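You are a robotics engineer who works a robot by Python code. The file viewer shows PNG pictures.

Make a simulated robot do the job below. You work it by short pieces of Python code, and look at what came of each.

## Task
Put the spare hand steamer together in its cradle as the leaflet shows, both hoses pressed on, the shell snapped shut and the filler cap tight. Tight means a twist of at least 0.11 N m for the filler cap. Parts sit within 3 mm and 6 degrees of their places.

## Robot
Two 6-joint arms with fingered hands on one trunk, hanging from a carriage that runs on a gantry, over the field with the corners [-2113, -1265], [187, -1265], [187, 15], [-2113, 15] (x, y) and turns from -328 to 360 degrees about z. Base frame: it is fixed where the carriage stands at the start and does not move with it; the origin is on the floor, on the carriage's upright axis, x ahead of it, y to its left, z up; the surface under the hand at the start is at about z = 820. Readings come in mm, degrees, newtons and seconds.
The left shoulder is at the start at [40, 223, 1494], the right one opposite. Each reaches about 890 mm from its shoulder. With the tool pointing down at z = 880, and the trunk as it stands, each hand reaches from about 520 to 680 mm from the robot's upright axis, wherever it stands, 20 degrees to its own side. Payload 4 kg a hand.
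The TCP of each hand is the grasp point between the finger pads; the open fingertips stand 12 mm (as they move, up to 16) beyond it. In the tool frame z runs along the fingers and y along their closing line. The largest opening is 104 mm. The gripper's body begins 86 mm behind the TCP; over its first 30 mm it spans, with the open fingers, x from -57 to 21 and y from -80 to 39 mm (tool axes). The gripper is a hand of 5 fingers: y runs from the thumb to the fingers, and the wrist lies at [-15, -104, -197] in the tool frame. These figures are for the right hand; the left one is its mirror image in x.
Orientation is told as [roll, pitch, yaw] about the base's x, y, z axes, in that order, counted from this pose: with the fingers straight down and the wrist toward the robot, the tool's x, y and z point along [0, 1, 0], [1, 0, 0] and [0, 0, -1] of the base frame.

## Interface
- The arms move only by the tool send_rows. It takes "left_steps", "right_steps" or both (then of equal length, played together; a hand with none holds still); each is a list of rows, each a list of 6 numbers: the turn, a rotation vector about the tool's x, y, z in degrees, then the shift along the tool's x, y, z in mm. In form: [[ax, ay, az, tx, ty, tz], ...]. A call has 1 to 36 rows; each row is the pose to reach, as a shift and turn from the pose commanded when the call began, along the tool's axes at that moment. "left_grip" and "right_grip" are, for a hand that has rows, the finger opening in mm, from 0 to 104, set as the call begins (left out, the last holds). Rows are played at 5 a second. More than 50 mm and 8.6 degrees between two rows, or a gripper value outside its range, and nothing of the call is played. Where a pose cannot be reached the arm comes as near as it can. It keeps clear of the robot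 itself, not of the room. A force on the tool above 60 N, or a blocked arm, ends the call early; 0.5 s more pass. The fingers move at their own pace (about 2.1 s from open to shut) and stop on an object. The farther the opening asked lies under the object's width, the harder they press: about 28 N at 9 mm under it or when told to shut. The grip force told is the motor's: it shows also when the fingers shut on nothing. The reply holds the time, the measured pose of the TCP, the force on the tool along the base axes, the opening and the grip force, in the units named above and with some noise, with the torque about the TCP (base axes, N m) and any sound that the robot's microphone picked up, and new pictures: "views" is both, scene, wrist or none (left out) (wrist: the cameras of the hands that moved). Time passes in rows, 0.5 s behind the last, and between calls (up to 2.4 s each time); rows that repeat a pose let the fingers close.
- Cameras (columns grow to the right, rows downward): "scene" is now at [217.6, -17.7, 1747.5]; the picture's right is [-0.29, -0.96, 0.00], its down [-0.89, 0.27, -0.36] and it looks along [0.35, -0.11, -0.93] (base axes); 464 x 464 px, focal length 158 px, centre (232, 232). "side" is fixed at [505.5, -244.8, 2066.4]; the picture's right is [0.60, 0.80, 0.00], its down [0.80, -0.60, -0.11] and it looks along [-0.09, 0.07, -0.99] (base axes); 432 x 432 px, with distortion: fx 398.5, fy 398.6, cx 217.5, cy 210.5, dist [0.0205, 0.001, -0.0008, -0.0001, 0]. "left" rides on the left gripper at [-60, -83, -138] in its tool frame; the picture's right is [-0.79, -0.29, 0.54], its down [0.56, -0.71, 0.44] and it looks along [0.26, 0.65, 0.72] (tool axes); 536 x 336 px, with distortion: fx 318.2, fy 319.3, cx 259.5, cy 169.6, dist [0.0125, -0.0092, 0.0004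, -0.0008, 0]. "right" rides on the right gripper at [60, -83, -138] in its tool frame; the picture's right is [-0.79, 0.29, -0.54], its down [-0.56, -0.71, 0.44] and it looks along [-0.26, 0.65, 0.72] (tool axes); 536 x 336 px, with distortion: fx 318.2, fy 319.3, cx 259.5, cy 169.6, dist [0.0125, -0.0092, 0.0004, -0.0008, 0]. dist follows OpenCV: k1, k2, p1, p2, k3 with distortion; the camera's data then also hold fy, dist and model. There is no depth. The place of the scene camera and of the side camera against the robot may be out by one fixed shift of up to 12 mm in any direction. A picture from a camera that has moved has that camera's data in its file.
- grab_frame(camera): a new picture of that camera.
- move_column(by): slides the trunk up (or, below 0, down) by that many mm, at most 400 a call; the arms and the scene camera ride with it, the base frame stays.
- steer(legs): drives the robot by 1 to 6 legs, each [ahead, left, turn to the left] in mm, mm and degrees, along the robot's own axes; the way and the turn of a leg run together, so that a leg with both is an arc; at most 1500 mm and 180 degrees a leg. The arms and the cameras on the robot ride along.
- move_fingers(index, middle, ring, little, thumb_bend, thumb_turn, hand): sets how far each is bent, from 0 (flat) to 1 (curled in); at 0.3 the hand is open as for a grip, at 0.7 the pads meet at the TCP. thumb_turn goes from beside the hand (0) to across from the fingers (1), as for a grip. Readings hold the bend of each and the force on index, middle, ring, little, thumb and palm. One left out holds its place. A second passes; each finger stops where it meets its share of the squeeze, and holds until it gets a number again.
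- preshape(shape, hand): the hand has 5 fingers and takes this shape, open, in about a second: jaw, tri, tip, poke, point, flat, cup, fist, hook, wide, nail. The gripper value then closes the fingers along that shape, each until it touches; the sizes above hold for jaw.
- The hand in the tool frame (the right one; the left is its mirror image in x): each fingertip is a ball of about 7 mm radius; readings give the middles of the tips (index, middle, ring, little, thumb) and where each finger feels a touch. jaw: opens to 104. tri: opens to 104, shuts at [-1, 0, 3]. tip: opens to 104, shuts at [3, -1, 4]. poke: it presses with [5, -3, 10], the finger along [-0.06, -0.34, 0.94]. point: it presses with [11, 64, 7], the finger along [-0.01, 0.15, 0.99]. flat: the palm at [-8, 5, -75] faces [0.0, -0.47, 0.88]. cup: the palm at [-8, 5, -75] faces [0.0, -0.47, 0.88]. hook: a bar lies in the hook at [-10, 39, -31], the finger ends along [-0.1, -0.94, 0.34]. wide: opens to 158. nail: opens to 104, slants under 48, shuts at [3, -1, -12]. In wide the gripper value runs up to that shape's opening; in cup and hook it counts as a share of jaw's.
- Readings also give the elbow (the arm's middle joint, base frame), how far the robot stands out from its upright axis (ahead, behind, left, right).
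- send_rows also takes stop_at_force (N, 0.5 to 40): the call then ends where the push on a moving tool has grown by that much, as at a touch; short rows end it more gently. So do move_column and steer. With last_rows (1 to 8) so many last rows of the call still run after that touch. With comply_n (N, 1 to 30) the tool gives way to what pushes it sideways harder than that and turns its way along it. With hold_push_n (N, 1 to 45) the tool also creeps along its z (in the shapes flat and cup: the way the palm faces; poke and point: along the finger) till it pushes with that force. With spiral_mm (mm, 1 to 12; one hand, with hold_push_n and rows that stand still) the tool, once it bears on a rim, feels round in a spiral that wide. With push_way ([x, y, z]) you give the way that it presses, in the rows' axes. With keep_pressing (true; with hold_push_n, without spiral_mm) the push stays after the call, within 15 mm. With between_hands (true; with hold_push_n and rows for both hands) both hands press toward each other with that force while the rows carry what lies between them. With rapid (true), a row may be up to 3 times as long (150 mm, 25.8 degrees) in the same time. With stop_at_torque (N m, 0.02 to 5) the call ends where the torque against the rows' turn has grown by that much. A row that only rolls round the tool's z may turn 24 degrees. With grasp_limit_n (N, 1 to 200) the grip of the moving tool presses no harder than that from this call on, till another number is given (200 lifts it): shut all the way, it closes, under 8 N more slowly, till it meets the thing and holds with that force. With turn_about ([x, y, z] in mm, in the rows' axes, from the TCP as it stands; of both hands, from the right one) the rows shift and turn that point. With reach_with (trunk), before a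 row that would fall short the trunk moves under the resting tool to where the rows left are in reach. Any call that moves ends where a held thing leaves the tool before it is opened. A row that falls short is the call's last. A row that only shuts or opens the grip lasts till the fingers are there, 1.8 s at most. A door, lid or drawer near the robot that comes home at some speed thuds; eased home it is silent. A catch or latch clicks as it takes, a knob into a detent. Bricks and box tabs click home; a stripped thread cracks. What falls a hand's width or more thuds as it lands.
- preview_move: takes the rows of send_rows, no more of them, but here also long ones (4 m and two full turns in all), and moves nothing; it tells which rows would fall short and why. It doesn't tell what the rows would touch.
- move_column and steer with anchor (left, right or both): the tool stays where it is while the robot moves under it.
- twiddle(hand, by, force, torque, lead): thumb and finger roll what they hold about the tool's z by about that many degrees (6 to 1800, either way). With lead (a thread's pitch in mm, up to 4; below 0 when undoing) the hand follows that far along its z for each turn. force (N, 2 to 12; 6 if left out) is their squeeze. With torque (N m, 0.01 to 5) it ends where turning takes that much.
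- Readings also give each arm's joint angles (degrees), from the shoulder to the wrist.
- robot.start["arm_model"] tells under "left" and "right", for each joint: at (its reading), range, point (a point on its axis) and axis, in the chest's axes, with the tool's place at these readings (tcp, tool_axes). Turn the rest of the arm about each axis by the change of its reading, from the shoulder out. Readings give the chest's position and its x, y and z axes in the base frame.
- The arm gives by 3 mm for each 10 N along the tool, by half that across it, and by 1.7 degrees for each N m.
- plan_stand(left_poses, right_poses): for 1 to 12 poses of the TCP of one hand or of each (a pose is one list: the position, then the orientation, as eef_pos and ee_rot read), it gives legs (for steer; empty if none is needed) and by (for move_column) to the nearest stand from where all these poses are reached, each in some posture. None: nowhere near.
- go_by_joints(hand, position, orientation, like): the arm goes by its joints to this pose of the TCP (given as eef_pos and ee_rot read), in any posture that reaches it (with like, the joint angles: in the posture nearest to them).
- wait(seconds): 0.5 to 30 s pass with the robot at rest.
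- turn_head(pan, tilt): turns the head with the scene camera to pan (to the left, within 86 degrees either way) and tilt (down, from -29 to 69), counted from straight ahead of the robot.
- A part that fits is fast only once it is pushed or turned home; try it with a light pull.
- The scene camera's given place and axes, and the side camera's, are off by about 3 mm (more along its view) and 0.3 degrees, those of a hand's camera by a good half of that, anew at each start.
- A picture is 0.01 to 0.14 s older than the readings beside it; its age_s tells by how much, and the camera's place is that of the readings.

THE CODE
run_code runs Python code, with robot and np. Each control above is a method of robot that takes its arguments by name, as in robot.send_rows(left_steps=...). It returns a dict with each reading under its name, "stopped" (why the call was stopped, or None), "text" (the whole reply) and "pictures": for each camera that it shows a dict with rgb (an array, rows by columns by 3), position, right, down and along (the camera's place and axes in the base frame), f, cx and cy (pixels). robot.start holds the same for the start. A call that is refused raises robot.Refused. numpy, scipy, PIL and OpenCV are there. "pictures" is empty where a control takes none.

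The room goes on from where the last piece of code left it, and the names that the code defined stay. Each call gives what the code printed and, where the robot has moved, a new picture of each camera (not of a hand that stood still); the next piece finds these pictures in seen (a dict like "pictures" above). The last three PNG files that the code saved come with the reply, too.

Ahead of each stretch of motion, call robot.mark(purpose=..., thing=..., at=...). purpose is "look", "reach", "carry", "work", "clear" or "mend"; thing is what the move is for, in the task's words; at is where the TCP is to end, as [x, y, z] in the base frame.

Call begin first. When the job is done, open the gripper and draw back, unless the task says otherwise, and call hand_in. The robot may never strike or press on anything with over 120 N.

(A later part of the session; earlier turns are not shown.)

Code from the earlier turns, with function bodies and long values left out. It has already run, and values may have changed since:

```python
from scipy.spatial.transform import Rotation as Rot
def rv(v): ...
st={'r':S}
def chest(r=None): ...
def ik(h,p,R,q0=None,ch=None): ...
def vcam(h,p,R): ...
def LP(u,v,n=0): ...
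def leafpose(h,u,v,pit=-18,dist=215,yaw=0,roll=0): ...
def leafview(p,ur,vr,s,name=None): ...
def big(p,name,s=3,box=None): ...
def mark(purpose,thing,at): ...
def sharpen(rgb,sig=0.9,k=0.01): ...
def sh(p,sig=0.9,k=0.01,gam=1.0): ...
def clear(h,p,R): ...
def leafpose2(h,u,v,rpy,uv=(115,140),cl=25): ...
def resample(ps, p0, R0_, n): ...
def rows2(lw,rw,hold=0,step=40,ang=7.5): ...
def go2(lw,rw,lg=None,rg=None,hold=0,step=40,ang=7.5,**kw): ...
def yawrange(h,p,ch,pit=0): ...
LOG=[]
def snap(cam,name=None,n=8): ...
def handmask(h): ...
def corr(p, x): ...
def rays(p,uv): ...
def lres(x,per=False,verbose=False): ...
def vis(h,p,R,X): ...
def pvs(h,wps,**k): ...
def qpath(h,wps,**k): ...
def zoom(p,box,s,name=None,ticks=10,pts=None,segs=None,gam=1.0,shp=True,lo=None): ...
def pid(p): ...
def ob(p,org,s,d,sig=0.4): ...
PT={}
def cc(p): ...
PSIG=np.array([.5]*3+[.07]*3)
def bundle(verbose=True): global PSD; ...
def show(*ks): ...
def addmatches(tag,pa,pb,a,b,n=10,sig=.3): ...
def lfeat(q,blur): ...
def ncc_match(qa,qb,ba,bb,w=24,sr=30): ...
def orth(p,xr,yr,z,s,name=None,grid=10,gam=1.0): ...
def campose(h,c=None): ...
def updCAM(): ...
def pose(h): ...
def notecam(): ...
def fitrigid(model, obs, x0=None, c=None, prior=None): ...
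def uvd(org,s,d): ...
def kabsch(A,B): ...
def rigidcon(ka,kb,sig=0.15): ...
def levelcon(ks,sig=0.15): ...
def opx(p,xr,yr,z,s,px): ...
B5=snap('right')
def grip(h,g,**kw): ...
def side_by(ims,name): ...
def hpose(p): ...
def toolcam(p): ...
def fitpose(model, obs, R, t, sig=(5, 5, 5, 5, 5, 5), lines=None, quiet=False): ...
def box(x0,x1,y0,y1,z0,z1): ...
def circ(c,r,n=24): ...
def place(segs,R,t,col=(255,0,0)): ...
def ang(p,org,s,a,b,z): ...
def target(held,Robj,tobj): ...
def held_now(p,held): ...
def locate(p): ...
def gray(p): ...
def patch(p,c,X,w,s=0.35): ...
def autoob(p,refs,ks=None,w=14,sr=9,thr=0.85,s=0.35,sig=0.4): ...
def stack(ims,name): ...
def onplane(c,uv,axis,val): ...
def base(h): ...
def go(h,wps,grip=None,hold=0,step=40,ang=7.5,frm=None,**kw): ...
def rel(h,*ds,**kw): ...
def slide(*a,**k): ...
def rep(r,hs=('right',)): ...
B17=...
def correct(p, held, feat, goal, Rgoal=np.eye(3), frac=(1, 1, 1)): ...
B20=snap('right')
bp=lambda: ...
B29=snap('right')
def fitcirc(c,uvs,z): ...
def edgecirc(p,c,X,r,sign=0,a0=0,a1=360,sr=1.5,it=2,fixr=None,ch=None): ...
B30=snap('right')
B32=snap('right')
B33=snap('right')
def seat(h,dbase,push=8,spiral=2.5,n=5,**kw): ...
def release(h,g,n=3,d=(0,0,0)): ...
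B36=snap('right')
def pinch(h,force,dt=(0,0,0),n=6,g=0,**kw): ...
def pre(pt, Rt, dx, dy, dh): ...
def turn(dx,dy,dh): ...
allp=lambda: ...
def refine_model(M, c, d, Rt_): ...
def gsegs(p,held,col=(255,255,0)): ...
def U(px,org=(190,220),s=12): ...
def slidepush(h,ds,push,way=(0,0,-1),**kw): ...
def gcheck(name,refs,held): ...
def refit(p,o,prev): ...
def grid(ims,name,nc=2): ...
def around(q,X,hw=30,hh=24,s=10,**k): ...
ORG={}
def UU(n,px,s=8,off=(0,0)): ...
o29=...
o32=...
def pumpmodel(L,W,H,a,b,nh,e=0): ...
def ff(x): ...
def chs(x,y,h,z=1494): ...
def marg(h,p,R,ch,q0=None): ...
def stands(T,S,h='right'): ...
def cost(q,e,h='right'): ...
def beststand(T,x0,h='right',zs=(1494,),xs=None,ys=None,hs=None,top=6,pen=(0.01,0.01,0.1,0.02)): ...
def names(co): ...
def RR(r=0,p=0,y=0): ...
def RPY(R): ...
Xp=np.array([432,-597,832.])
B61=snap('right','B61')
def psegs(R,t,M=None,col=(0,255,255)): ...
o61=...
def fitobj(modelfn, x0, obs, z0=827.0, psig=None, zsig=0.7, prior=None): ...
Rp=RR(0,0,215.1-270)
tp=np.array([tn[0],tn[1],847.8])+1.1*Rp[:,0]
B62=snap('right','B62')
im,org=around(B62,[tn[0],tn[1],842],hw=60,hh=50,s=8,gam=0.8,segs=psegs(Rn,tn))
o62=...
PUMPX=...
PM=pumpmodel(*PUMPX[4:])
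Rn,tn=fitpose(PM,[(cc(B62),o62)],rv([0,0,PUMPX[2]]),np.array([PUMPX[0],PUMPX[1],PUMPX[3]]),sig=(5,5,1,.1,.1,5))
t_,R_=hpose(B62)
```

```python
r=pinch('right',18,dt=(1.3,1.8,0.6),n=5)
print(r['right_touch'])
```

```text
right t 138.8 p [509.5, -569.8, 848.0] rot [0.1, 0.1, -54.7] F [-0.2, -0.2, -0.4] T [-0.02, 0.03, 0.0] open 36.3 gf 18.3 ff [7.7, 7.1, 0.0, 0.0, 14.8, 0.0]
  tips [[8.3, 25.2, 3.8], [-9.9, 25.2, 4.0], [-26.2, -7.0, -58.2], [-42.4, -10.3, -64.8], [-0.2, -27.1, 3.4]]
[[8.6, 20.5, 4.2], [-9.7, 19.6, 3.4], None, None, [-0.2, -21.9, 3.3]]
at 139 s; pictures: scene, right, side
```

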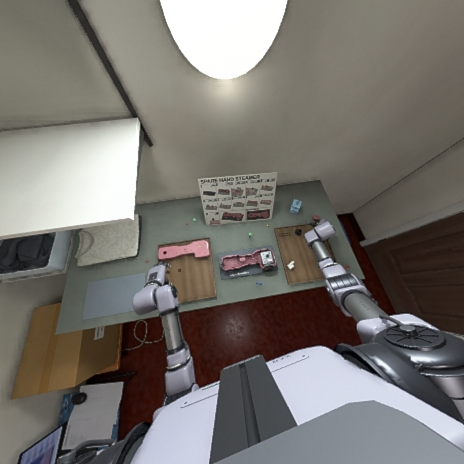

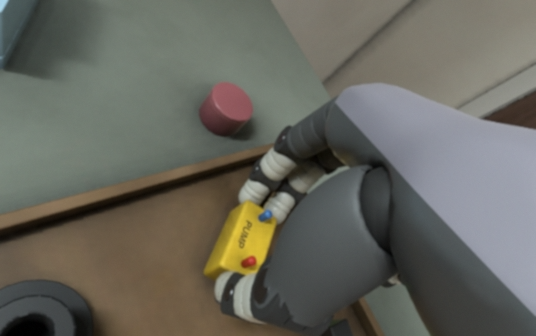

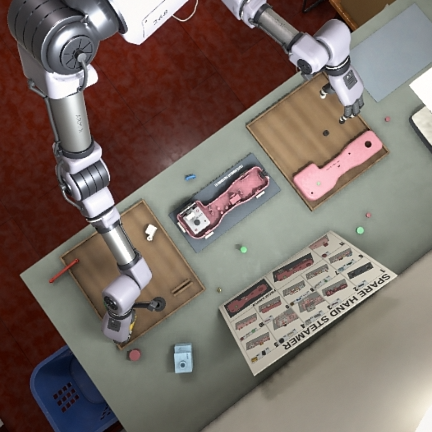

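```python
mark('carry','pump',[401,-97,880])
p_,R_=pose('right')
r=go('right',[(p_+[0,0,40],R_),(np.array([485,-440,940.]),RR(0,0,-15)),(np.array([408,-130,935.]),RR(0,0,82)),(np.array([401,-97,896.]),RR(0,0,90))],hold=1)
B63=snap('right','B63')
autoob(B63,[B17,B20,B33,B36,B5])
RIBS=[([[415.3,-88.5,868.5],[415.3,-106,868.5]],(0,255,0)),([[387.2,-88.5,868.5],[387.2,-106,868.5]],(0,255,0)),([[396,-74,868.5],[406,-74,868.5]],(0,255,0)),([[396,-120.8,868.5],[406,-120.8,868.5]],(0,255,0))]
zoom(cc(B63),(130,180,290,330),6,'a.png',segs=RIBS,gam=0.7,pts={k:PT[k] for k in PT if k.startswith(('c_','cr'))})
zoom(B63,(184,189,304,289),8,'b.png',gam=0.8)
```

```text
right t 143.9 p [404.9, -95.8, 893.6] rot [0.2, 0.0, 89.8] F [-0.5, 0.8, -0.3] T [0.0, -0.01, 0.01] open 34.3 gf 17.9 ff [8.8, 7.7, 0.0, 0.0, 16.7, 0.1]
matched ['c_n2', 'c_tlN', 'c_tlF', 'c_trN', 'cr2']
located [ 0.41  0.11  0.37  0.04 -0.04 -0.05] rms 0.92
at 144 s; pictures: scene, right, side, a.png, b.png
```

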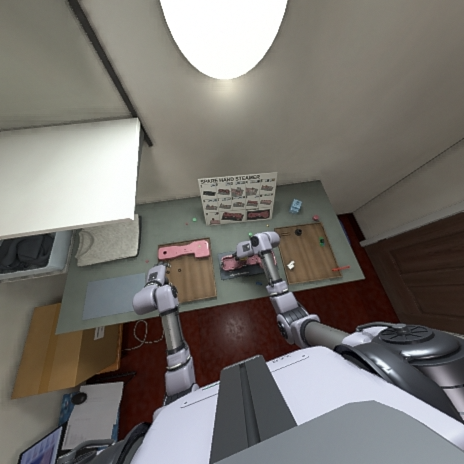

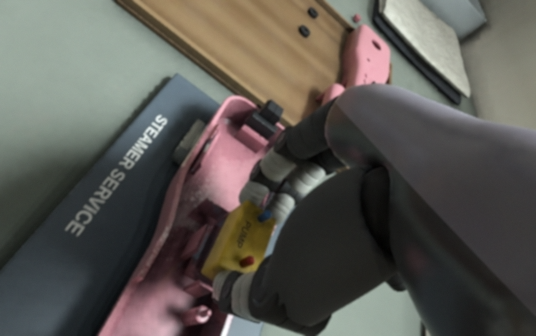

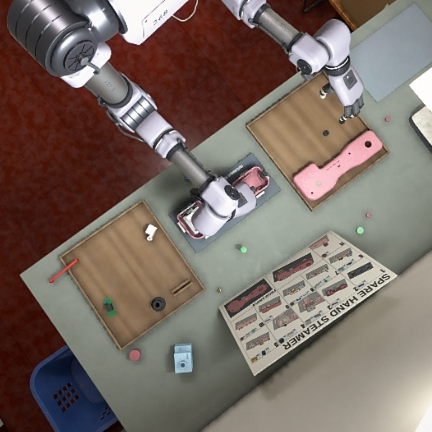

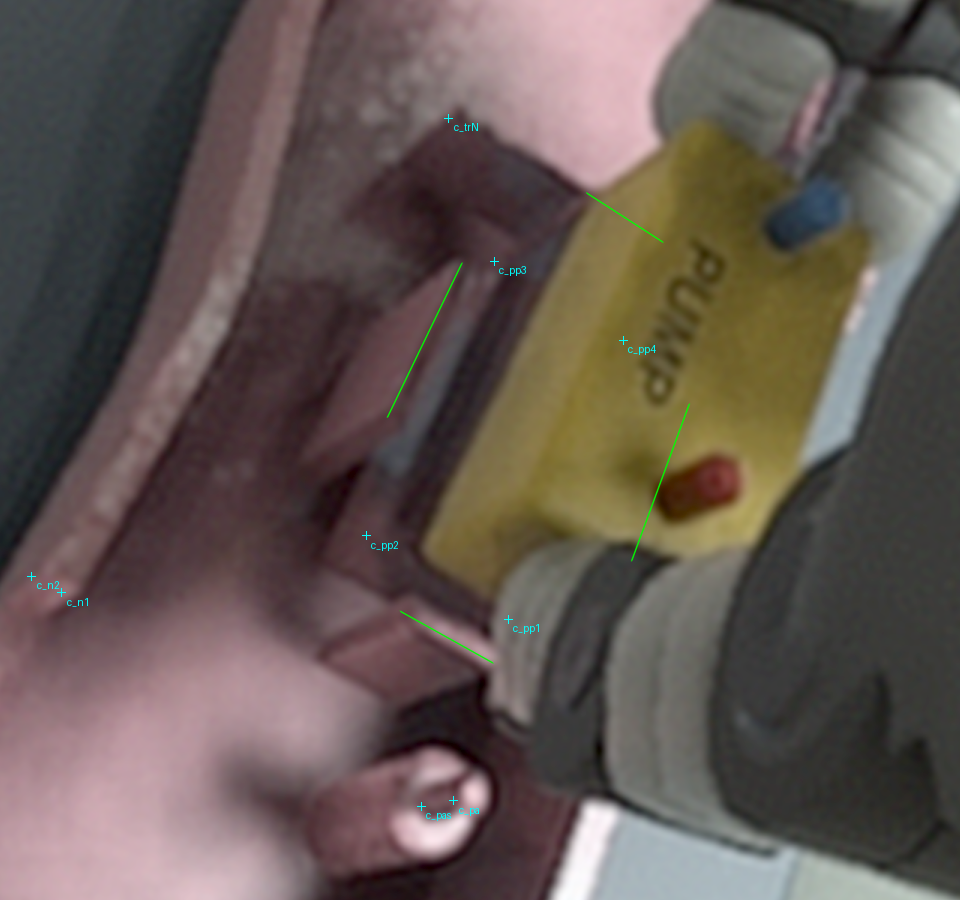

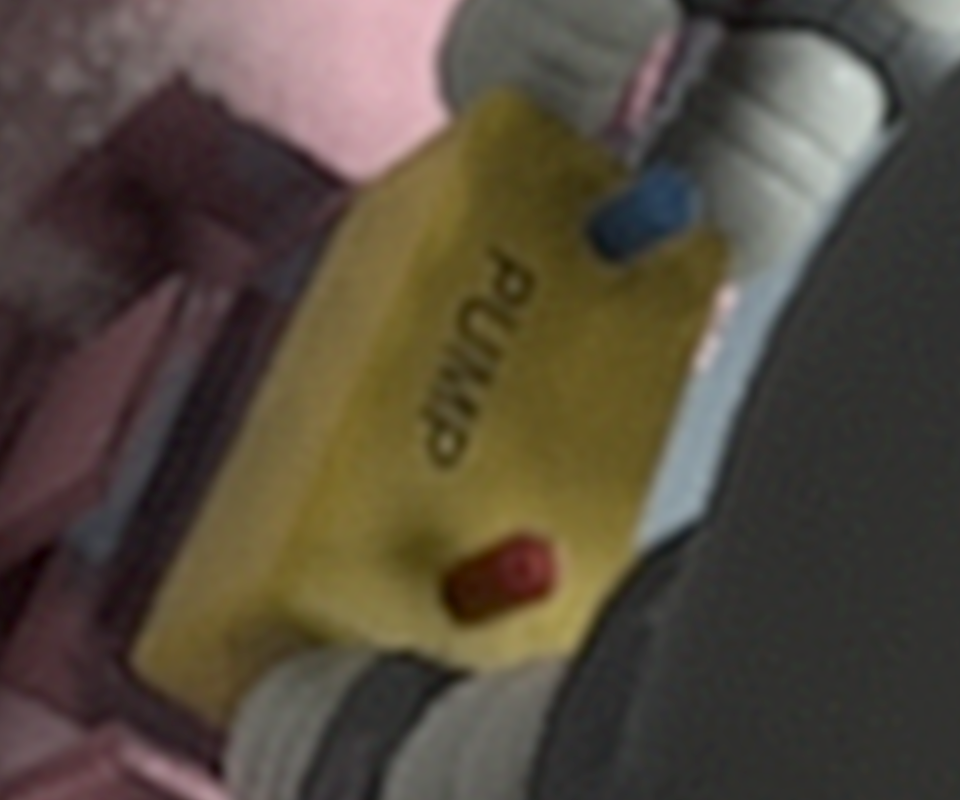

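```python
ob(B63,(130,180),6,{'c_trN':(457,113),'c_pa':(459,791),'c_pas':(432,801)}); locate(B63)
ORG['B63']=(184,189)
o63={k:UU('B63',v) for k,v in {'tBf':(503,80),'tBn':(737,240),'bRf':(126,666),'bBf':(360,188),'tRf':(272,592),'nB0':(610,240),'nB1':(670,195),'nR0':(468,597),'nR1':(530,563)}.items()}
t_,R_=hpose(B62); H0=(R_.T@Rn, R_.T@(tn-t_)-np.array([1.3,1.8+1,0.5]))
PH=fitpose(PM,[(toolcam(B63),o63)],H0[0],H0[1],sig=(1,2,0.7,2,2,3))
PGOAL=np.array([401.3,-97.3,860.3])
v=correct(B63,PH,[0,0,0],PGOAL+[0,0,10])
Rq,tq=held_now(B63,PH)
zoom(cc(B63),(130,180,290,330),6,'a.png',segs=RIBS+psegs(Rq,tq)+psegs(np.eye(3),PGOAL,col=(255,255,0))[1:2],gam=0.7)
```

```text
located [ 0.02  0.2  -0.26  0.02 -0.02  0.01] rms 1.13
fit [-0.4  -0.1   0.7   1.15 -0.48  1.04] +- [0.25 0.38 0.54 0.4  0.48 0.29] res px [-0.2 -0.5  0.8  0.9  0.1  0.6  0.1 -0.6 -0.1  0.  -0.7 -0.1  0.   0.3 -0.3 -0.2  0.6 -0.1]
part point [404.89 -98.72 875.2 ] turn [1.03 0.37 1.97] shift [-3.49  1.01 -4.87]
at 144 s; pictures: a.png
```

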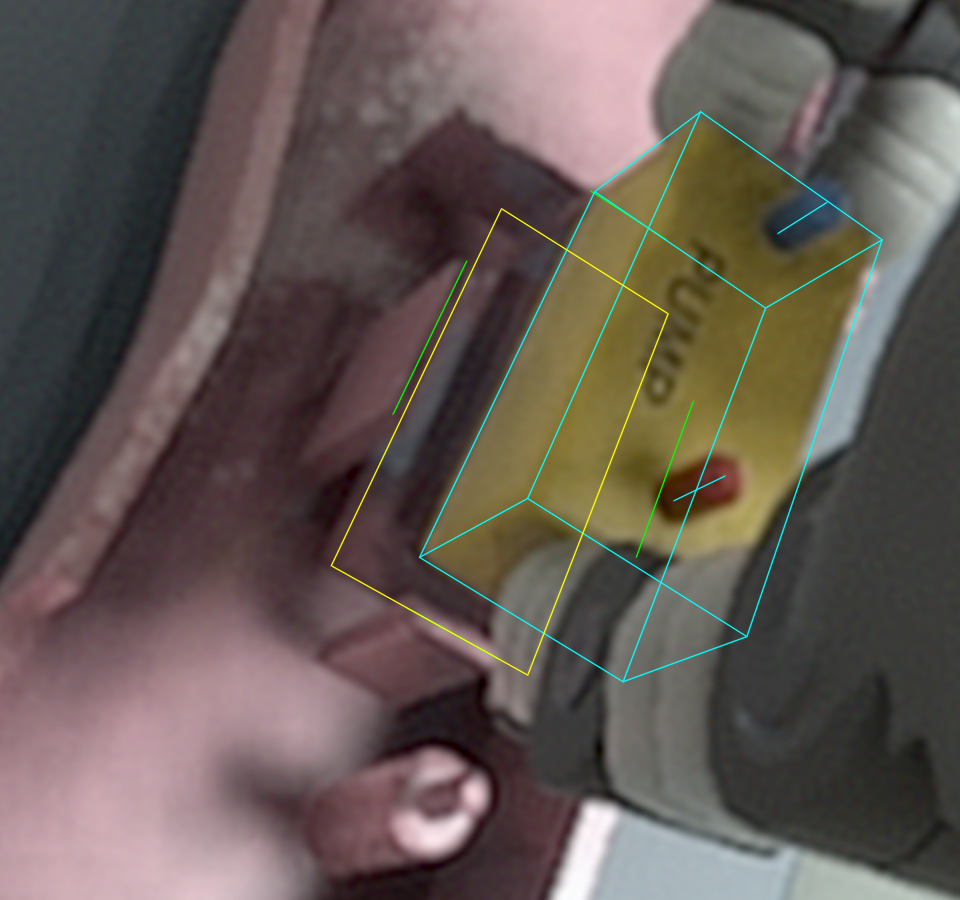

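```python
r=rel('right',(-3.5,1.4,-3.5,1,0.4,2),(-3.5,1.4,-10,1,0.4,2),(-3.5,1.4,-17,1,0.4,2),stop_at_force=3.5)
B64=snap('right','B64')
autoob(B64,[B63,B17,B20,B33,B36,B5])
Rq,tq=held_now(B64,PH); print(tq,Rot.from_matrix(Rq).as_rotvec(degrees=True))
zoom(cc(B64),(130,180,290,330),6,'a.png',segs=RIBS+psegs(Rq,tq)+psegs(np.eye(3),PGOAL,col=(255,255,0))[1:2],gam=0.7)
```

```text
STOPPED: stopped in row 3 (right hand): the force on the tool changed by as much as was asked; the commanded pose now l
right t 145.4 p [401.0, -94.9, 879.2] rot [0.5, -0.8, 91.6] F [-0.5, -0.5, 2.3] T [-0.06, -0.01, -0.01] open 33.8 gf 18.7 ff [8.7, 8.6, 0.0, 0.0, 17.5, 0.0]
matched ['c_tlN', 'c_trN', 'cr2']
located [ 0.94  0.08 -0.29  0.03  0.03 -0.  ] rms 0.7
[401.66 -97.36 860.12] [-0.22 -0.07 -0.04]
at 145 s; pictures: scene, right, side, a.png
```

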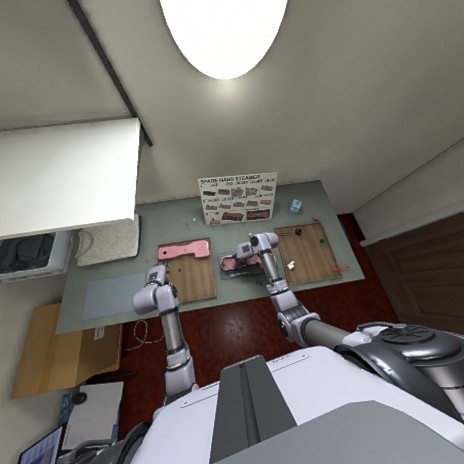

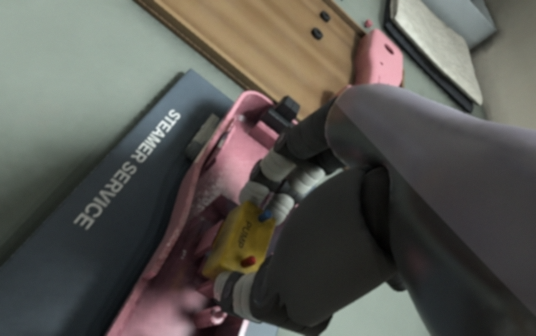

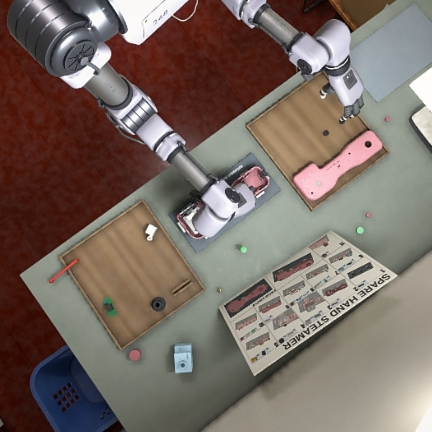

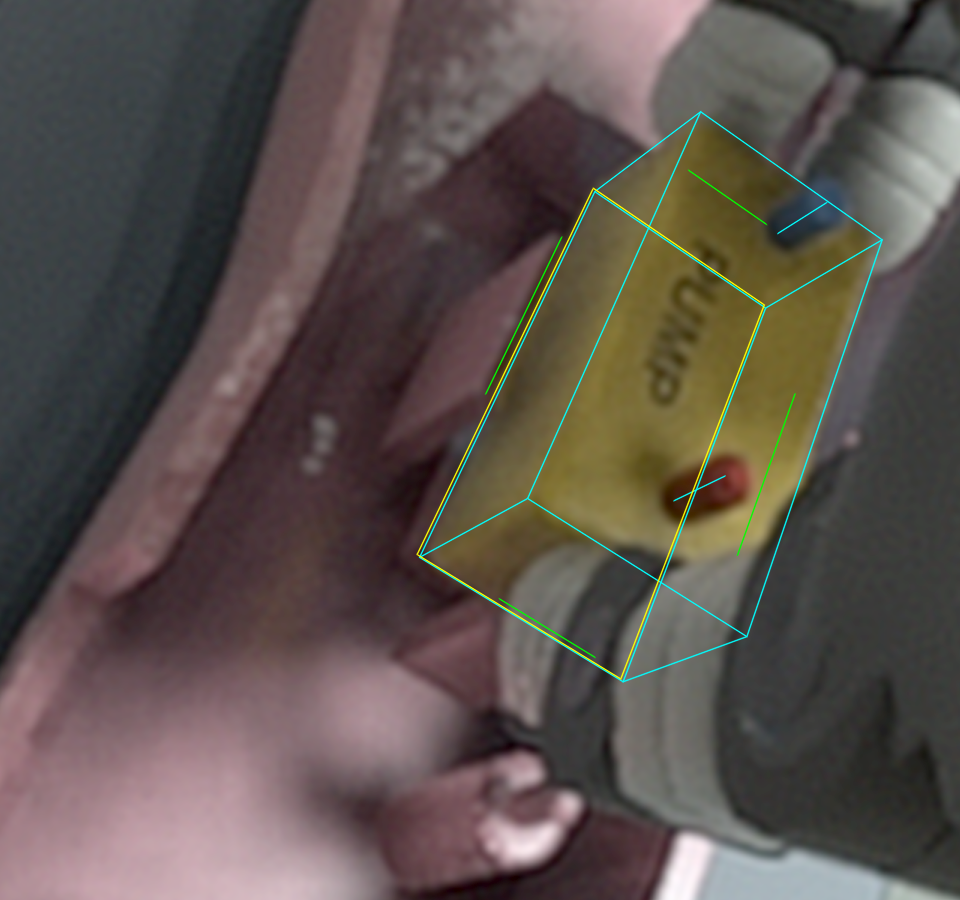

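```python
mark('work','pump',[401,-95,878])
r=slidepush('right',[(0,0,0)]*5,9)
print(r['right_touch'],r['right_fingertips'],r.get('right_mean force'))
B65=snap('right','B65')
autoob(B65,[B63,B64,B17,B20,B33,B36,B5])
Rq,tq=held_now(B65,PH); print(tq,Rot.from_matrix(Rq).as_rotvec(degrees=True))
zoom(cc(B65),(130,180,290,330),6,'a.png',segs=RIBS+psegs(Rq,tq)+psegs(np.eye(3),PGOAL,col=(255,255,0))[1:2],gam=0.7)
```

```text
right t 146.6 p [400.7, -96.3, 879.1] rot [0.4, -0.8, 91.6] F [-1.7, -0.2, 7.7] T [-0.07, -0.04, -0.03] open 33.8 gf 17.6 ff [8.9, 8.8, 0.0, 0.1, 18.3, 0.0]
["right joints allow a turn about the tool's z of: [40.0, -50.0]"]
[[8.4, 20.0, 3.8], [-10.4, 19.7, 3.6], None, None, [0.4, -22.0, 2.6]] [[8.3, 25.2, 3.8], [-10.6, 24.0, 4.0], [-27.1, -4.0, -66.6], [-42.6, -7.4, -70.6], [0.0, -26.6, 2.6]] [-1.8, -0.53, 6.7]
matched ['c_tlN', 'c_trN', 'cr2']
located [ 0.09 -0.04 -0.38  0.05 -0.01  0.  ] rms 0.7
[401.72 -97.43 859.88] [-0.24 -0.2  -0.01]
at 147 s; pictures: scene, side, a.png
```

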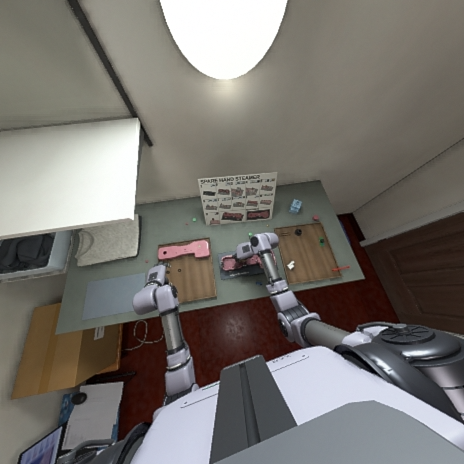

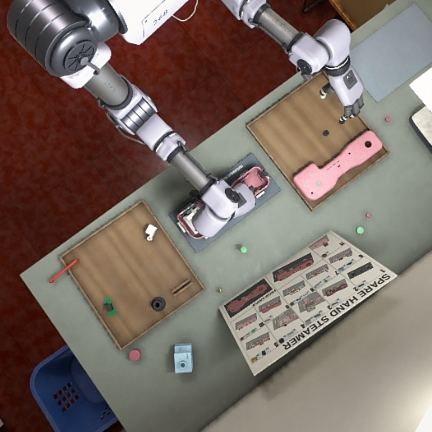

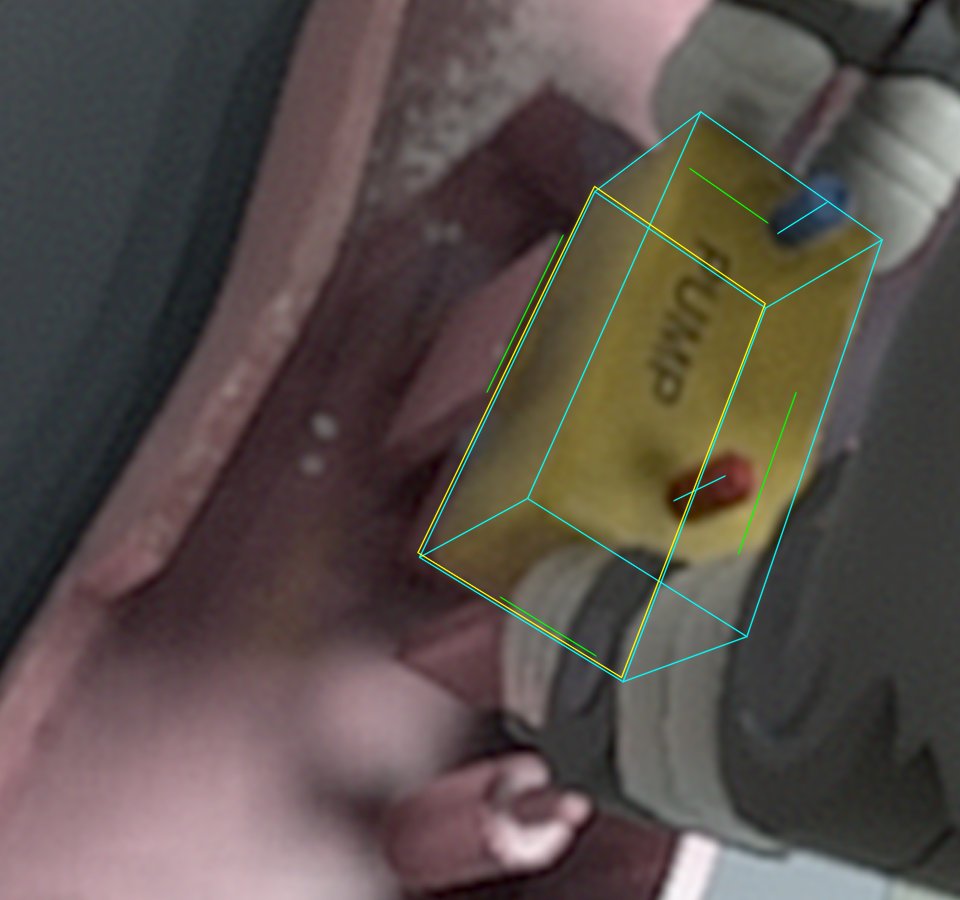

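```python
for n,f_ in (('B29','a.png'),('B30','b.png')):
    im,ORG[n]=around(globals()[n],Xp+[0,0,3],hw=42,hh=42,s=10,gam=0.7); im.save(f_)
print(ORG); show('c_p')
```

```text
{'B29': (np.int64(199), np.int64(72)), 'B32': (np.int64(171), np.int64(62)), 'B38': (np.int64(340), np.int64(115)), 'B28': (np.int64(406), np.int64(263)), 'B30': (np.int64(194), np.int64(30)), 'B31': (np.int64(184), np.int64(34)), 'B61': (np.int64(148), np.int64(204)), 'B62': (np.int64(184), np.int64(189)), 'B63': (184, 189)}
c_post1 [ 409.6 -155.5  865.7] [0.3 0.2 1.2]
c_post2 [ 394.1 -155.6  865.3] [0.2 0.2 1.2]
c_pin1 [ 362.3 -211.7  885. ] [0.2 0.2 1.2]
c_pin2 [ 406.8 -249.8  884.5] [0.3 0.2 1.2]
c_piv [ 377.3 -175.7  896. ] [0.3 0.2 1.2]
c_pa [ 405.7 -133.9  873.3] [0.4 0.5 1.4]
c_pas [ 406.1 -133.3  865.1] [0.3 0.3 1.2]
c_pb [ 394.5 -179.7  872.9] [0.4 0.3 1.2]
c_pbs [ 395.1 -179.7  865. ] [0.3 0.3 1.2]
c_pp1 [ 409.  -113.5  859.8] [0.3 0.3 1.2]
c_pp2 [ 392.7 -113.2  859.6] [0.3 0.3 1.2]
c_pp3 [392.4 -81.9 860.2] [0.3 0.3 1.2]
c_pp4 [409.1 -81.7 860.1] [0.3 0.3 1.2]
at 147 s; pictures: a.png, b.png
```

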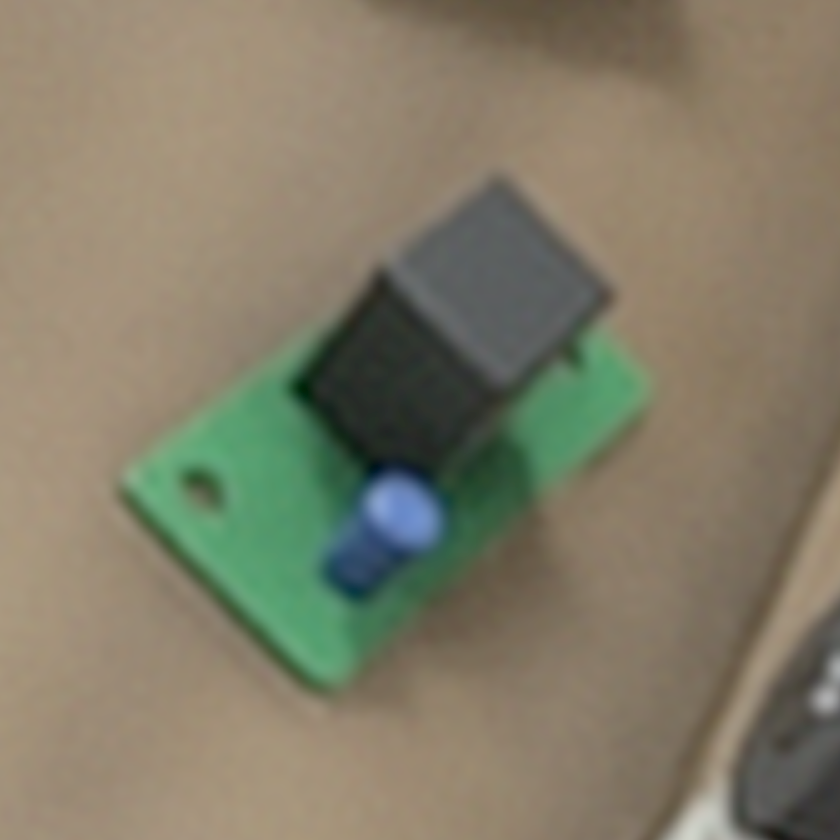

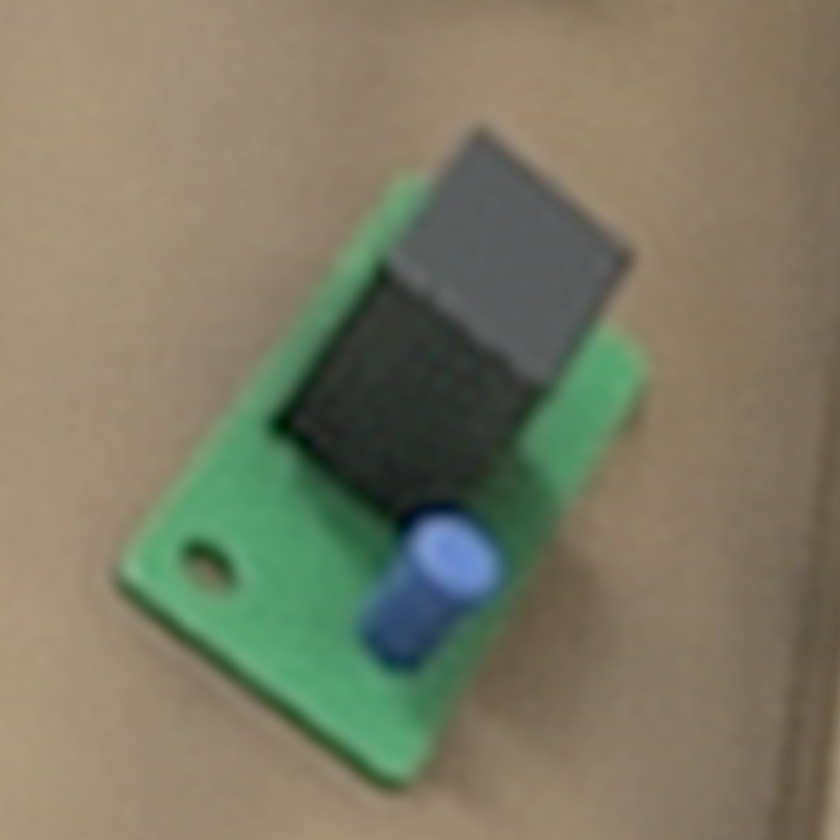

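```python
def pcbmodel(L,W,kx,ky,kw,kl,kh,hx,hy,cx,cy,ch):
    return {'hN':[-W/2,-L/2,0],'hF':[W/2,-L/2,0],'tF':[W/2,L/2,0],'tN':[-W/2,L/2,0],'hb':[-hx,-hy,0],'ha':[hx,hy,0],
      'kHN':[kx-kw/2,ky-kl/2,kh],'kHF':[kx+kw/2,ky-kl/2,kh],'kTF':[kx+kw/2,ky+kl/2,kh],'kTN':[kx-kw/2,ky+kl/2,kh],
      'kHN0':[kx-kw/2,ky-kl/2,0],'kHF0':[kx+kw/2,ky-kl/2,0],'kTF0':[kx+kw/2,ky+kl/2,0],'kTN0':[kx-kw/2,ky+kl/2,0],'cap':[cx,cy,ch]}
c29={k:UU('B29',v,10) for k,v in {'hN':(112,480),'hF':(330,688),'tF':(662,388),'hb':(203,489),'kHN':(385,268),'kHF':(503,392),'kTF':(619,295),'kTN':(499,172),'kHN0':(288,388),'cap':(404,509)}.items()}
c30={k:UU('B30',v,10) for k,v in {'hN':(110,566),'hF':(402,785),'tF':(657,362),'tN':(404,165),'hb':(210,566),'kHN':(386,265),'kHF':(544,386),'kTF':(638,256),'kTN':(479,122),'kHN0':(270,427),'cap':(455,553)}.items()}
CX=fitobj(pcbmodel,[432,-597,-100,829.5,58,26,0,0,16,18,18,5.5,23,6,-20,10],[(B29,c29),(B30,c30)],z0=829.5,prior=[10]*12)
CM=pcbmodel(*CX[4:])
```

```text
x [ 435.24 -597.74 -103.83  829.52   58.46   24.43   -2.22    2.55   13.94   19.9    17.32    6.92   23.17    5.89  -17.48    9.42] +- [1.4 0.7 0.3 0.7 0.6 0.3 0.2 0.5 0.2 0.5 0.4 0.3 0.5 0.3 2.6 2.2] rms px 0.28 max 0.6
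cam shifts [[0.1, 0.4, 0.1, -0.0, -0.0, 0.0], [-0.2, -0.4, -0.2, 0.0, -0.0, 0.0]]
at 147 s; pictures: none, as the robot has not moved
```

```python
ch=chest(); me=(ch[0][0],ch[0][1],st['r']['robot x, y, heading'][2])
for k,(p,y) in {'pickB':([438,-596,845],-103.8),'placeB':([399.6,-154,884],0),'pickA':([438,-596,845],76.2),'placeA':([399.6,-154,884],180)}.items():
    for q0 in ([0,20,60,0,-40,90],[0,20,60,60,-40,-60],[0,10,90,40,-80,-150]):
        q,e=ik('right',np.array(p,float),RR(0,0,y),np.array(q0,float),ch); print(k,q.round(0),round(e,1))
print(pvs('right',[(np.array([420,-300,940.]),RR(0,0,10)),(np.array([438,-596,900.]),RR(0,0,-103.8)),(np.array([438,-596,845.]),RR(0,0,-103.8))]))
print(pvs('right',[(np.array([400,-154,930.]),RR(0,0,0)),(np.array([400,-154,884.]),RR(0,0,0))]))
```

```text
pickB [ 12.  25.  41. -13. -65. 110.] 0.0
pickB [ 33.  23.   3. -23. -49. 114.] 21.5
pickB [ -65.   92.  106.   29.  -46. -171.] 193.2
placeB [-20. -17.  97. -22. -40.   8.] 0.0
placeB [-20. -17.  97. -22. -40.   8.] 0.0
placeB [-20. -17.  97. -22. -40.   8.] 0.0
pickA [ 21.  43.   3. -94.  68.  31.] 52.2
pickA [  24.   42.   22.   76.  -71. -127.] 43.7
pickA [  24.   42.   22.   76.  -71. -127.] 43.7
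placeA [  10.  -12.   71.  -11. -114.  171.] 72.5
placeA [  16.  -12.   62.   -3. -114. -166.] 4.1
placeA [  16.  -12.   62.   -3. -114. -166.] 4.1
right hand would fall short: row 25 (row 25: the arm is stretched; short by 13.0 mm and 193.0 degrees; another posture of the arm reaches the last pose; with reach_with the robot looks for a place from which the rows are in reach)
right hand would fall short: row 9, 10, 11, 12, 13, 14, 15 (row 9: the arm would meet the robot's body; short by 6.0 mm and 8.0 degrees; the last pose is in reach with the trunk moved by 100.0 mm; with reach_with the robot looks f
at 147 s; pictures: scene, side
```

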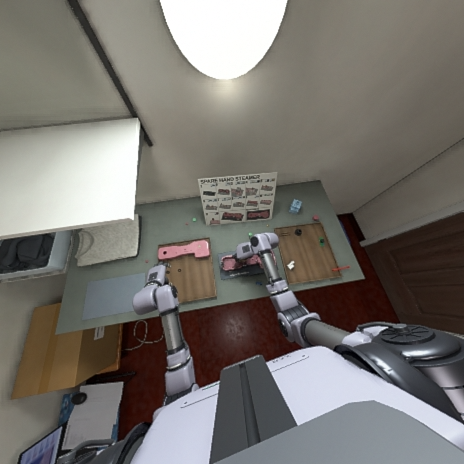

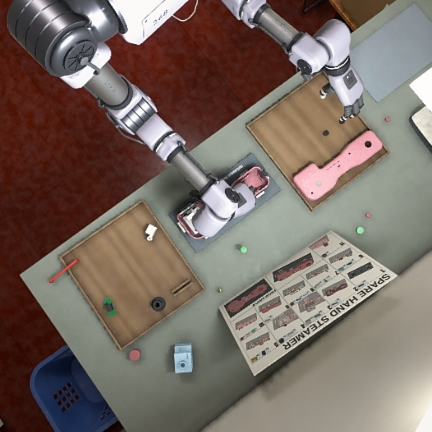

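```python
T2={'pickB':([438,-596,845],-103.8),'placeB':([399.6,-154,884],0),'overB':([400,-160,930],0)}
def beststand(T,x0,h='right',zs=(1494,),xs=None,ys=None,hs=None,top=6,pen=(0.01,0.01,0.1,0.02)):
    res=[]; sg=1 if h=='right' else -1
    for z in zs:
      for x in xs:
        for y in ys:
          for hd in hs:
            c=0;qs=[]
            for k,(p,yw) in T.items():
                R=RR(0,0,yw) if np.isscalar(yw) else yw; y_=RPY(R)[2]
                q,e=ik(h,np.array(p,float),R,np.array([0,15,80,0,-50,-float(np.clip(y_-hd,-120,120))]),chs(x,y,hd,z)); c+=cost(q,e); qs.append(q.round(0))
            c+=abs(x-x0[0])*pen[0]+abs(y-x0[1])*pen[1]+abs(hd-x0[2])*pen[2]+abs(z-x0[3])*pen[3]
            res.append((c,(x,y,hd,z),qs))
    res.sort(key=lambda a:a[0])
    for r in res[:top]: print(round(r[0],1),r[1],*[q.astype(int).tolist() for q in r[2]])
beststand(T2,(22,-19,7.5,1494),xs=(-20,20,60),ys=(8,-20),hs=(14,20,26))
```

```text
1.5 (20, 8, 20, 1494) [-5, 36, 47, 5, -62, 117] [-28, -4, 102, -22, -40, 29] [-30, -4, 113, -18, -48, 25]
2.1 (20, 8, 26, 1494) [-15, 40, 51, 13, -61, 123] [-33, 0, 103, -25, -39, 41] [-35, 1, 114, -21, -47, 37]
2.3 (-20, -20, 26, 1494) [-7, 37, 46, 9, -64, 121] [-25, -2, 100, -24, -43, 38] [-27, -1, 110, -21, -51, 34]
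2.4 (20, -20, 26, 1494) [-17, 39, 57, 12, -65, 126] [-31, -5, 102, -28, -40, 39] [-33, -5, 113, -24, -47, 33]
2.5 (60, 8, 26, 1494) [-25, 41, 60, 15, -61, 129] [-38, -3, 105, -29, -35, 42] [-41, -3, 116, -24, -42, 36]
2.8 (-20, 8, 26, 1494) [-3, 38, 37, 10, -58, 117] [-27, 3, 100, -21, -42, 40] [-30, 5, 111, -17, -50, 37]
at 147 s; pictures: none, as the robot has not moved
```

```python
mark('clear','pump',[420,-200,950])
p_,R_=pose('right')
r=go('right',[(p_+[0,0,1.5],R_),(p_+[0,0,2.5],R_),(p_+[0,0,3],R_),(p_+[0,0,25],R_,15),(np.array([405,-110,940.]),RR(0,0,88))],grip=47,grasp_limit_n=200)
B66=snap('right','B66')
autoob(B66,[B63,B64,B17,B20,B33,B36,B5])
zoom(cc(B66),(100,150,280,330),5,'a.png',segs=RIBS+psegs(np.eye(3),PGOAL,col=(0,255,255)),gam=0.7)
```

```text
right t 148.3 p [404.9, -109.4, 935.4] rot [-0.2, 0.1, 88.2] F [-0.4, 0.3, -0.2] T [-0.04, -0.01, 0.03] open 47.0 gf 0.1 ff [0.1, 0.0, 0.1, 0.0, 0.0, 0.0]
matched ['c_pa', 'c_pas', 'c_n1', 'c_n2', 'c_tlN', 'c_tlF', 'c_trN', 'cr2']
located [-0.45 -0.04 -1.86  0.04 -0.01  0.02] rms 1.3
at 148 s; pictures: scene, right, side, a.png
```

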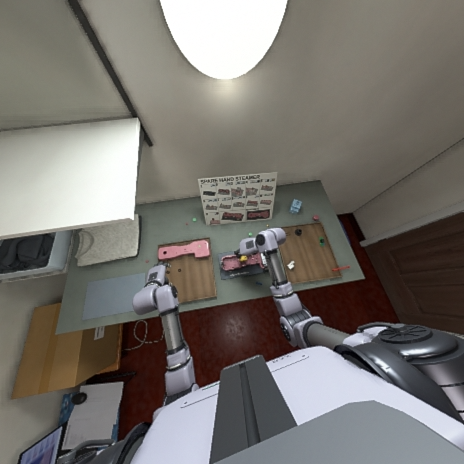

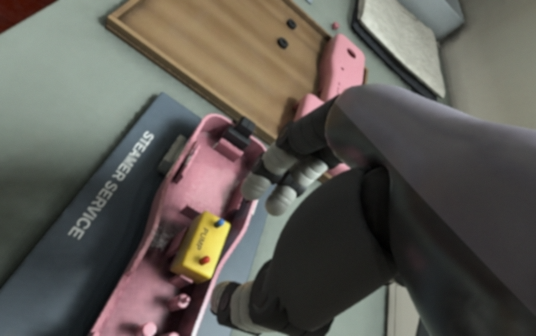

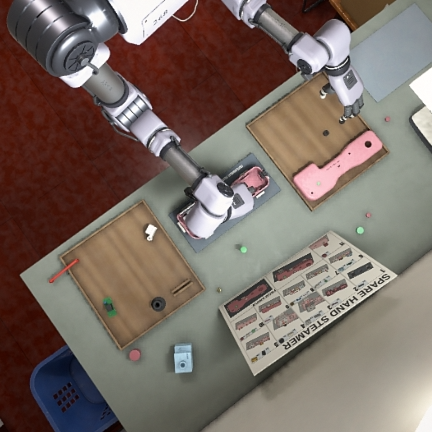

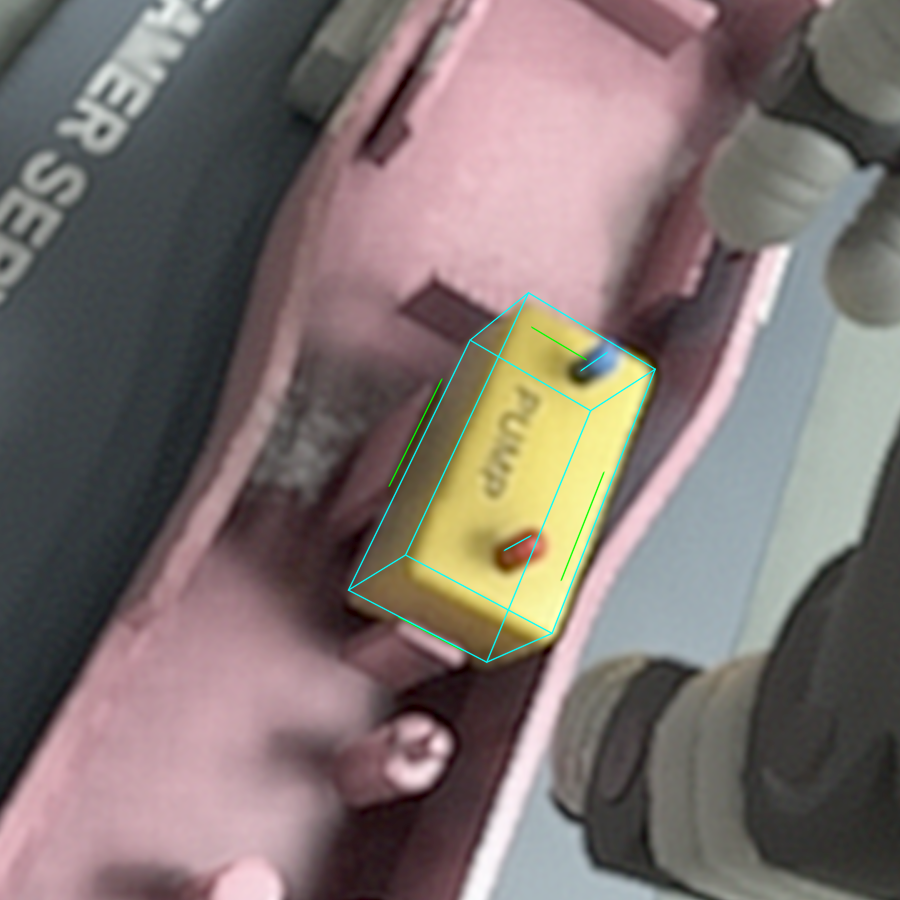

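```python
def torows(p0,Ra,ps):
    out=[];prev=np.zeros(3)
    for p,R in ps:
        v=np.degrees(Rot.from_matrix(Ra.T@R).as_rotvec()); n=np.linalg.norm(v)
        if n>90:
            v2=v*(n-360)/n
            if np.linalg.norm(v2-prev)<np.linalg.norm(v-prev): v=v2
        prev=v; out.append(list(map(float,np.r_[v,Ra.T@(p-p0)])))
    return out
mark('reach','circuit board',[438,-596,845])
c_=chest()[0]; r=turn(20-c_[0],5-c_[1],20-st['r']['robot x, y, heading'][2])
Rc=rv([0,0,CX[2]]); tc=np.array([CX[0],CX[1],CX[3]])
kb=tc+Rc@np.array([CX[6],CX[7],CX[10]]); print(kb)
Rp=RR(0,0,CX[2])
wp=[(np.array([450,-330,945.]),RR(0,0,10)),(np.array([440,-560,925.]),RR(0,0,-88)),(np.array([kb[0],kb[1],880.]),Rp)]
print(pvs('right',wp)); qpath('right',wp)
```

```text
right t 149.6 p [410.0, 0.6, 935.6] rot [0.0, 0.0, 101.1] F [0.4, 0.5, -0.2] T [0.0, -0.02, 0.0] open 47.0 gf 0.1 ff [0.0, 0.1, 0.1, 0.0, 0.1, 0.1]
left t 149.6 p [283.6, 372.8, 955.3] rot [-0.3, -0.2, 20.6] F [-0.5, 0.2, -0.6] T [0.06, -0.01, 0.03] open 69.8 gf 0.0 ff [0.0, 0.0, 0.0, 0.0, 0.0, 0.1]
[17.2, 1.9, 20.8] [16.3, 2.8, 1493.9]
[ 438.24 -596.19  846.84]
every row is in reach
   [413. -25. 936.] [ -7.  -1. 106.  35. -88. -71.] 0.0
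   [416. -50. 937.] [-10.   4. 109.  37. -83. -65.] 0.0
   [419. -76. 938.] [-13.   8. 111.  39. -77. -58.] 0.0
   [ 422. -101.  939.] [-17.  13. 113.  40. -71. -51.] 0.0
   [ 426. -127.  939.] [-20.  17. 114.  40. -65. -43.] 0.0
   [ 429. -152.  940.] [-23.  21. 115.  40. -59. -35.] 0.0
   [ 432. -177.  941.] [-26.  25. 115.  38. -53. -27.] 0.0
   [ 435. -203.  941.] [-29.  28. 115.  35. -47. -17.] 0.0
   [ 438. -228.  942.] [-32.  31. 114.  31. -42.  -7.] 0.0
   [ 441. -254.  943.] [-35.  34. 113.  26. -38.   4.] 0.0
   [ 444. -279.  944.] [-37.  36. 111.  20. -35.  17.] 0.0
   [ 447. -305.  944.] [-39.  39. 110.  13. -33.  30.] 0.0
   [ 450. -330.  945.] [-41.  41. 107.   7. -32.  43.] 0.0
   [ 449. -346.  944.] [-41.  42. 106.   1. -33.  54.] 0.0
   [ 449. -363.  942.] [-42.  42. 105.  -3. -34.  64.] 0.0
   [ 448. -379.  941.] [-42.  42. 103.  -6. -37.  72.] 0.0
   [ 447. -396.  939.] [-42.  43. 102.  -8. -40.  79.] 0.0
   [ 446. -412.  938.] [-42.  43. 101.  -8. -43.  86.] 0.0
   [ 446. -429.  936.] [-41.  44. 100.  -8. -47.  91.] 0.0
   [ 445. -445.  935.] [-41.  44.  99.  -7. -50.  96.] 0.0
   [ 444. -461.  934.] [-40.  44.  98.  -5. -54. 100.] 0.0
   [ 444. -478.  932.] [-38.  45.  96.  -3. -57. 104.] 0.0
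   [ 443. -494.  931.] [-37.  45.  94.  -0. -61. 108.] 0.0
   [ 442. -511.  929.] [-35.  46.  92.   2. -64. 112.] 0.0
   [ 441. -527.  928.] [-33.  46.  90.   5. -67. 115.] 0.0
   [ 441. -544.  926.] [-31.  47.  87.   9. -69. 118.] 0.0
   [ 440. -560.  925.] [-29.  47.  84.  12. -72. 120.] 0.0
   [ 439. -572.  910.] [-24.  45.  77.  12. -72. 120.] 0.0
   [ 439. -584.  895.] [-19.  43.  70.  12. -71. 121.] 0.0
   [ 438. -596.  880.] [-13.  41.  61.  11. -70. 121.] 0.0
at 150 s; pictures: scene, right, left, side
```

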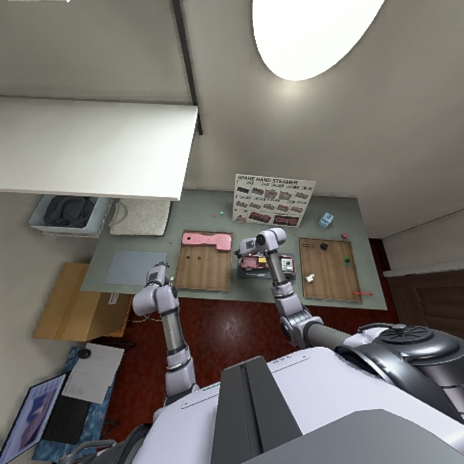

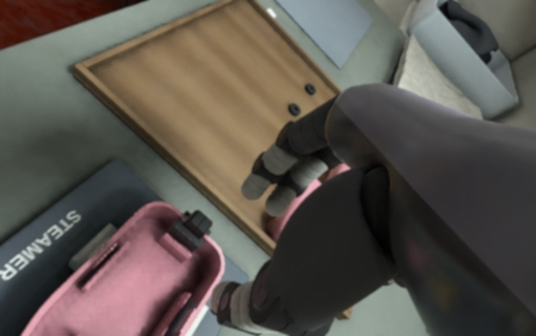

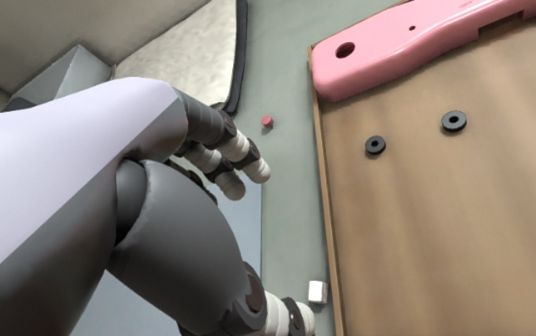

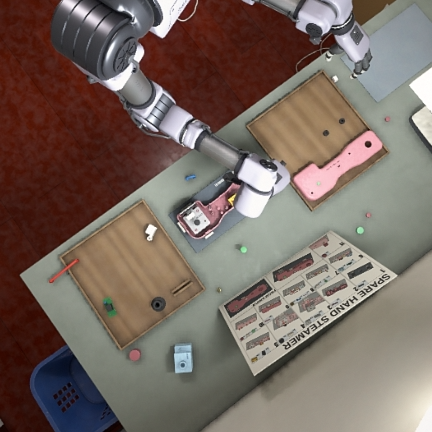

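```python
A11=snap('left','A11'); B67=snap('right','B67')
r=go('right',wp,grip=36,hold=1)
B68=snap('right','B68')
def csegs(R,t,col=(0,255,255)):
    f=lambda ks:[R@np.array(CM[k],float)+t for k in ks]
    out=[(f(['hN','hF','tF','tN','hN']),col),(f(['kHN','kHF','kTF','kTN','kHN']),col)]+[(f([k,k+'0']),col) for k in('kHN','kHF','kTF','kTN')]
    for k in('ha','hb'): out.append(([R@(np.array(CM[k])+[2.3*np.cos(a),2.3*np.sin(a),0])+t for a in np.linspace(0,6.29,17)],col))
    return out
im,ORG['B68']=around(B68,tc+[0,0,5],hw=60,hh=50,s=8,gam=0.7,segs=csegs(Rc,tc)); im.save('a.png')
im,ORG['B68']=around(B68,tc+[0,0,5],hw=60,hh=50,s=8,gam=0.7); im.save('b.png')
```

```text
right t 156.0 p [439.0, -596.7, 877.8] rot [0.0, 0.0, -103.8] F [-0.8, 0.0, -1.2] T [0.02, 0.0, 0.03] open 36.9 gf 0.0 ff [0.1, 0.0, 0.0, 0.1, 0.1, 0.0]
at 156 s; pictures: scene, right, side, a.png, b.png
```

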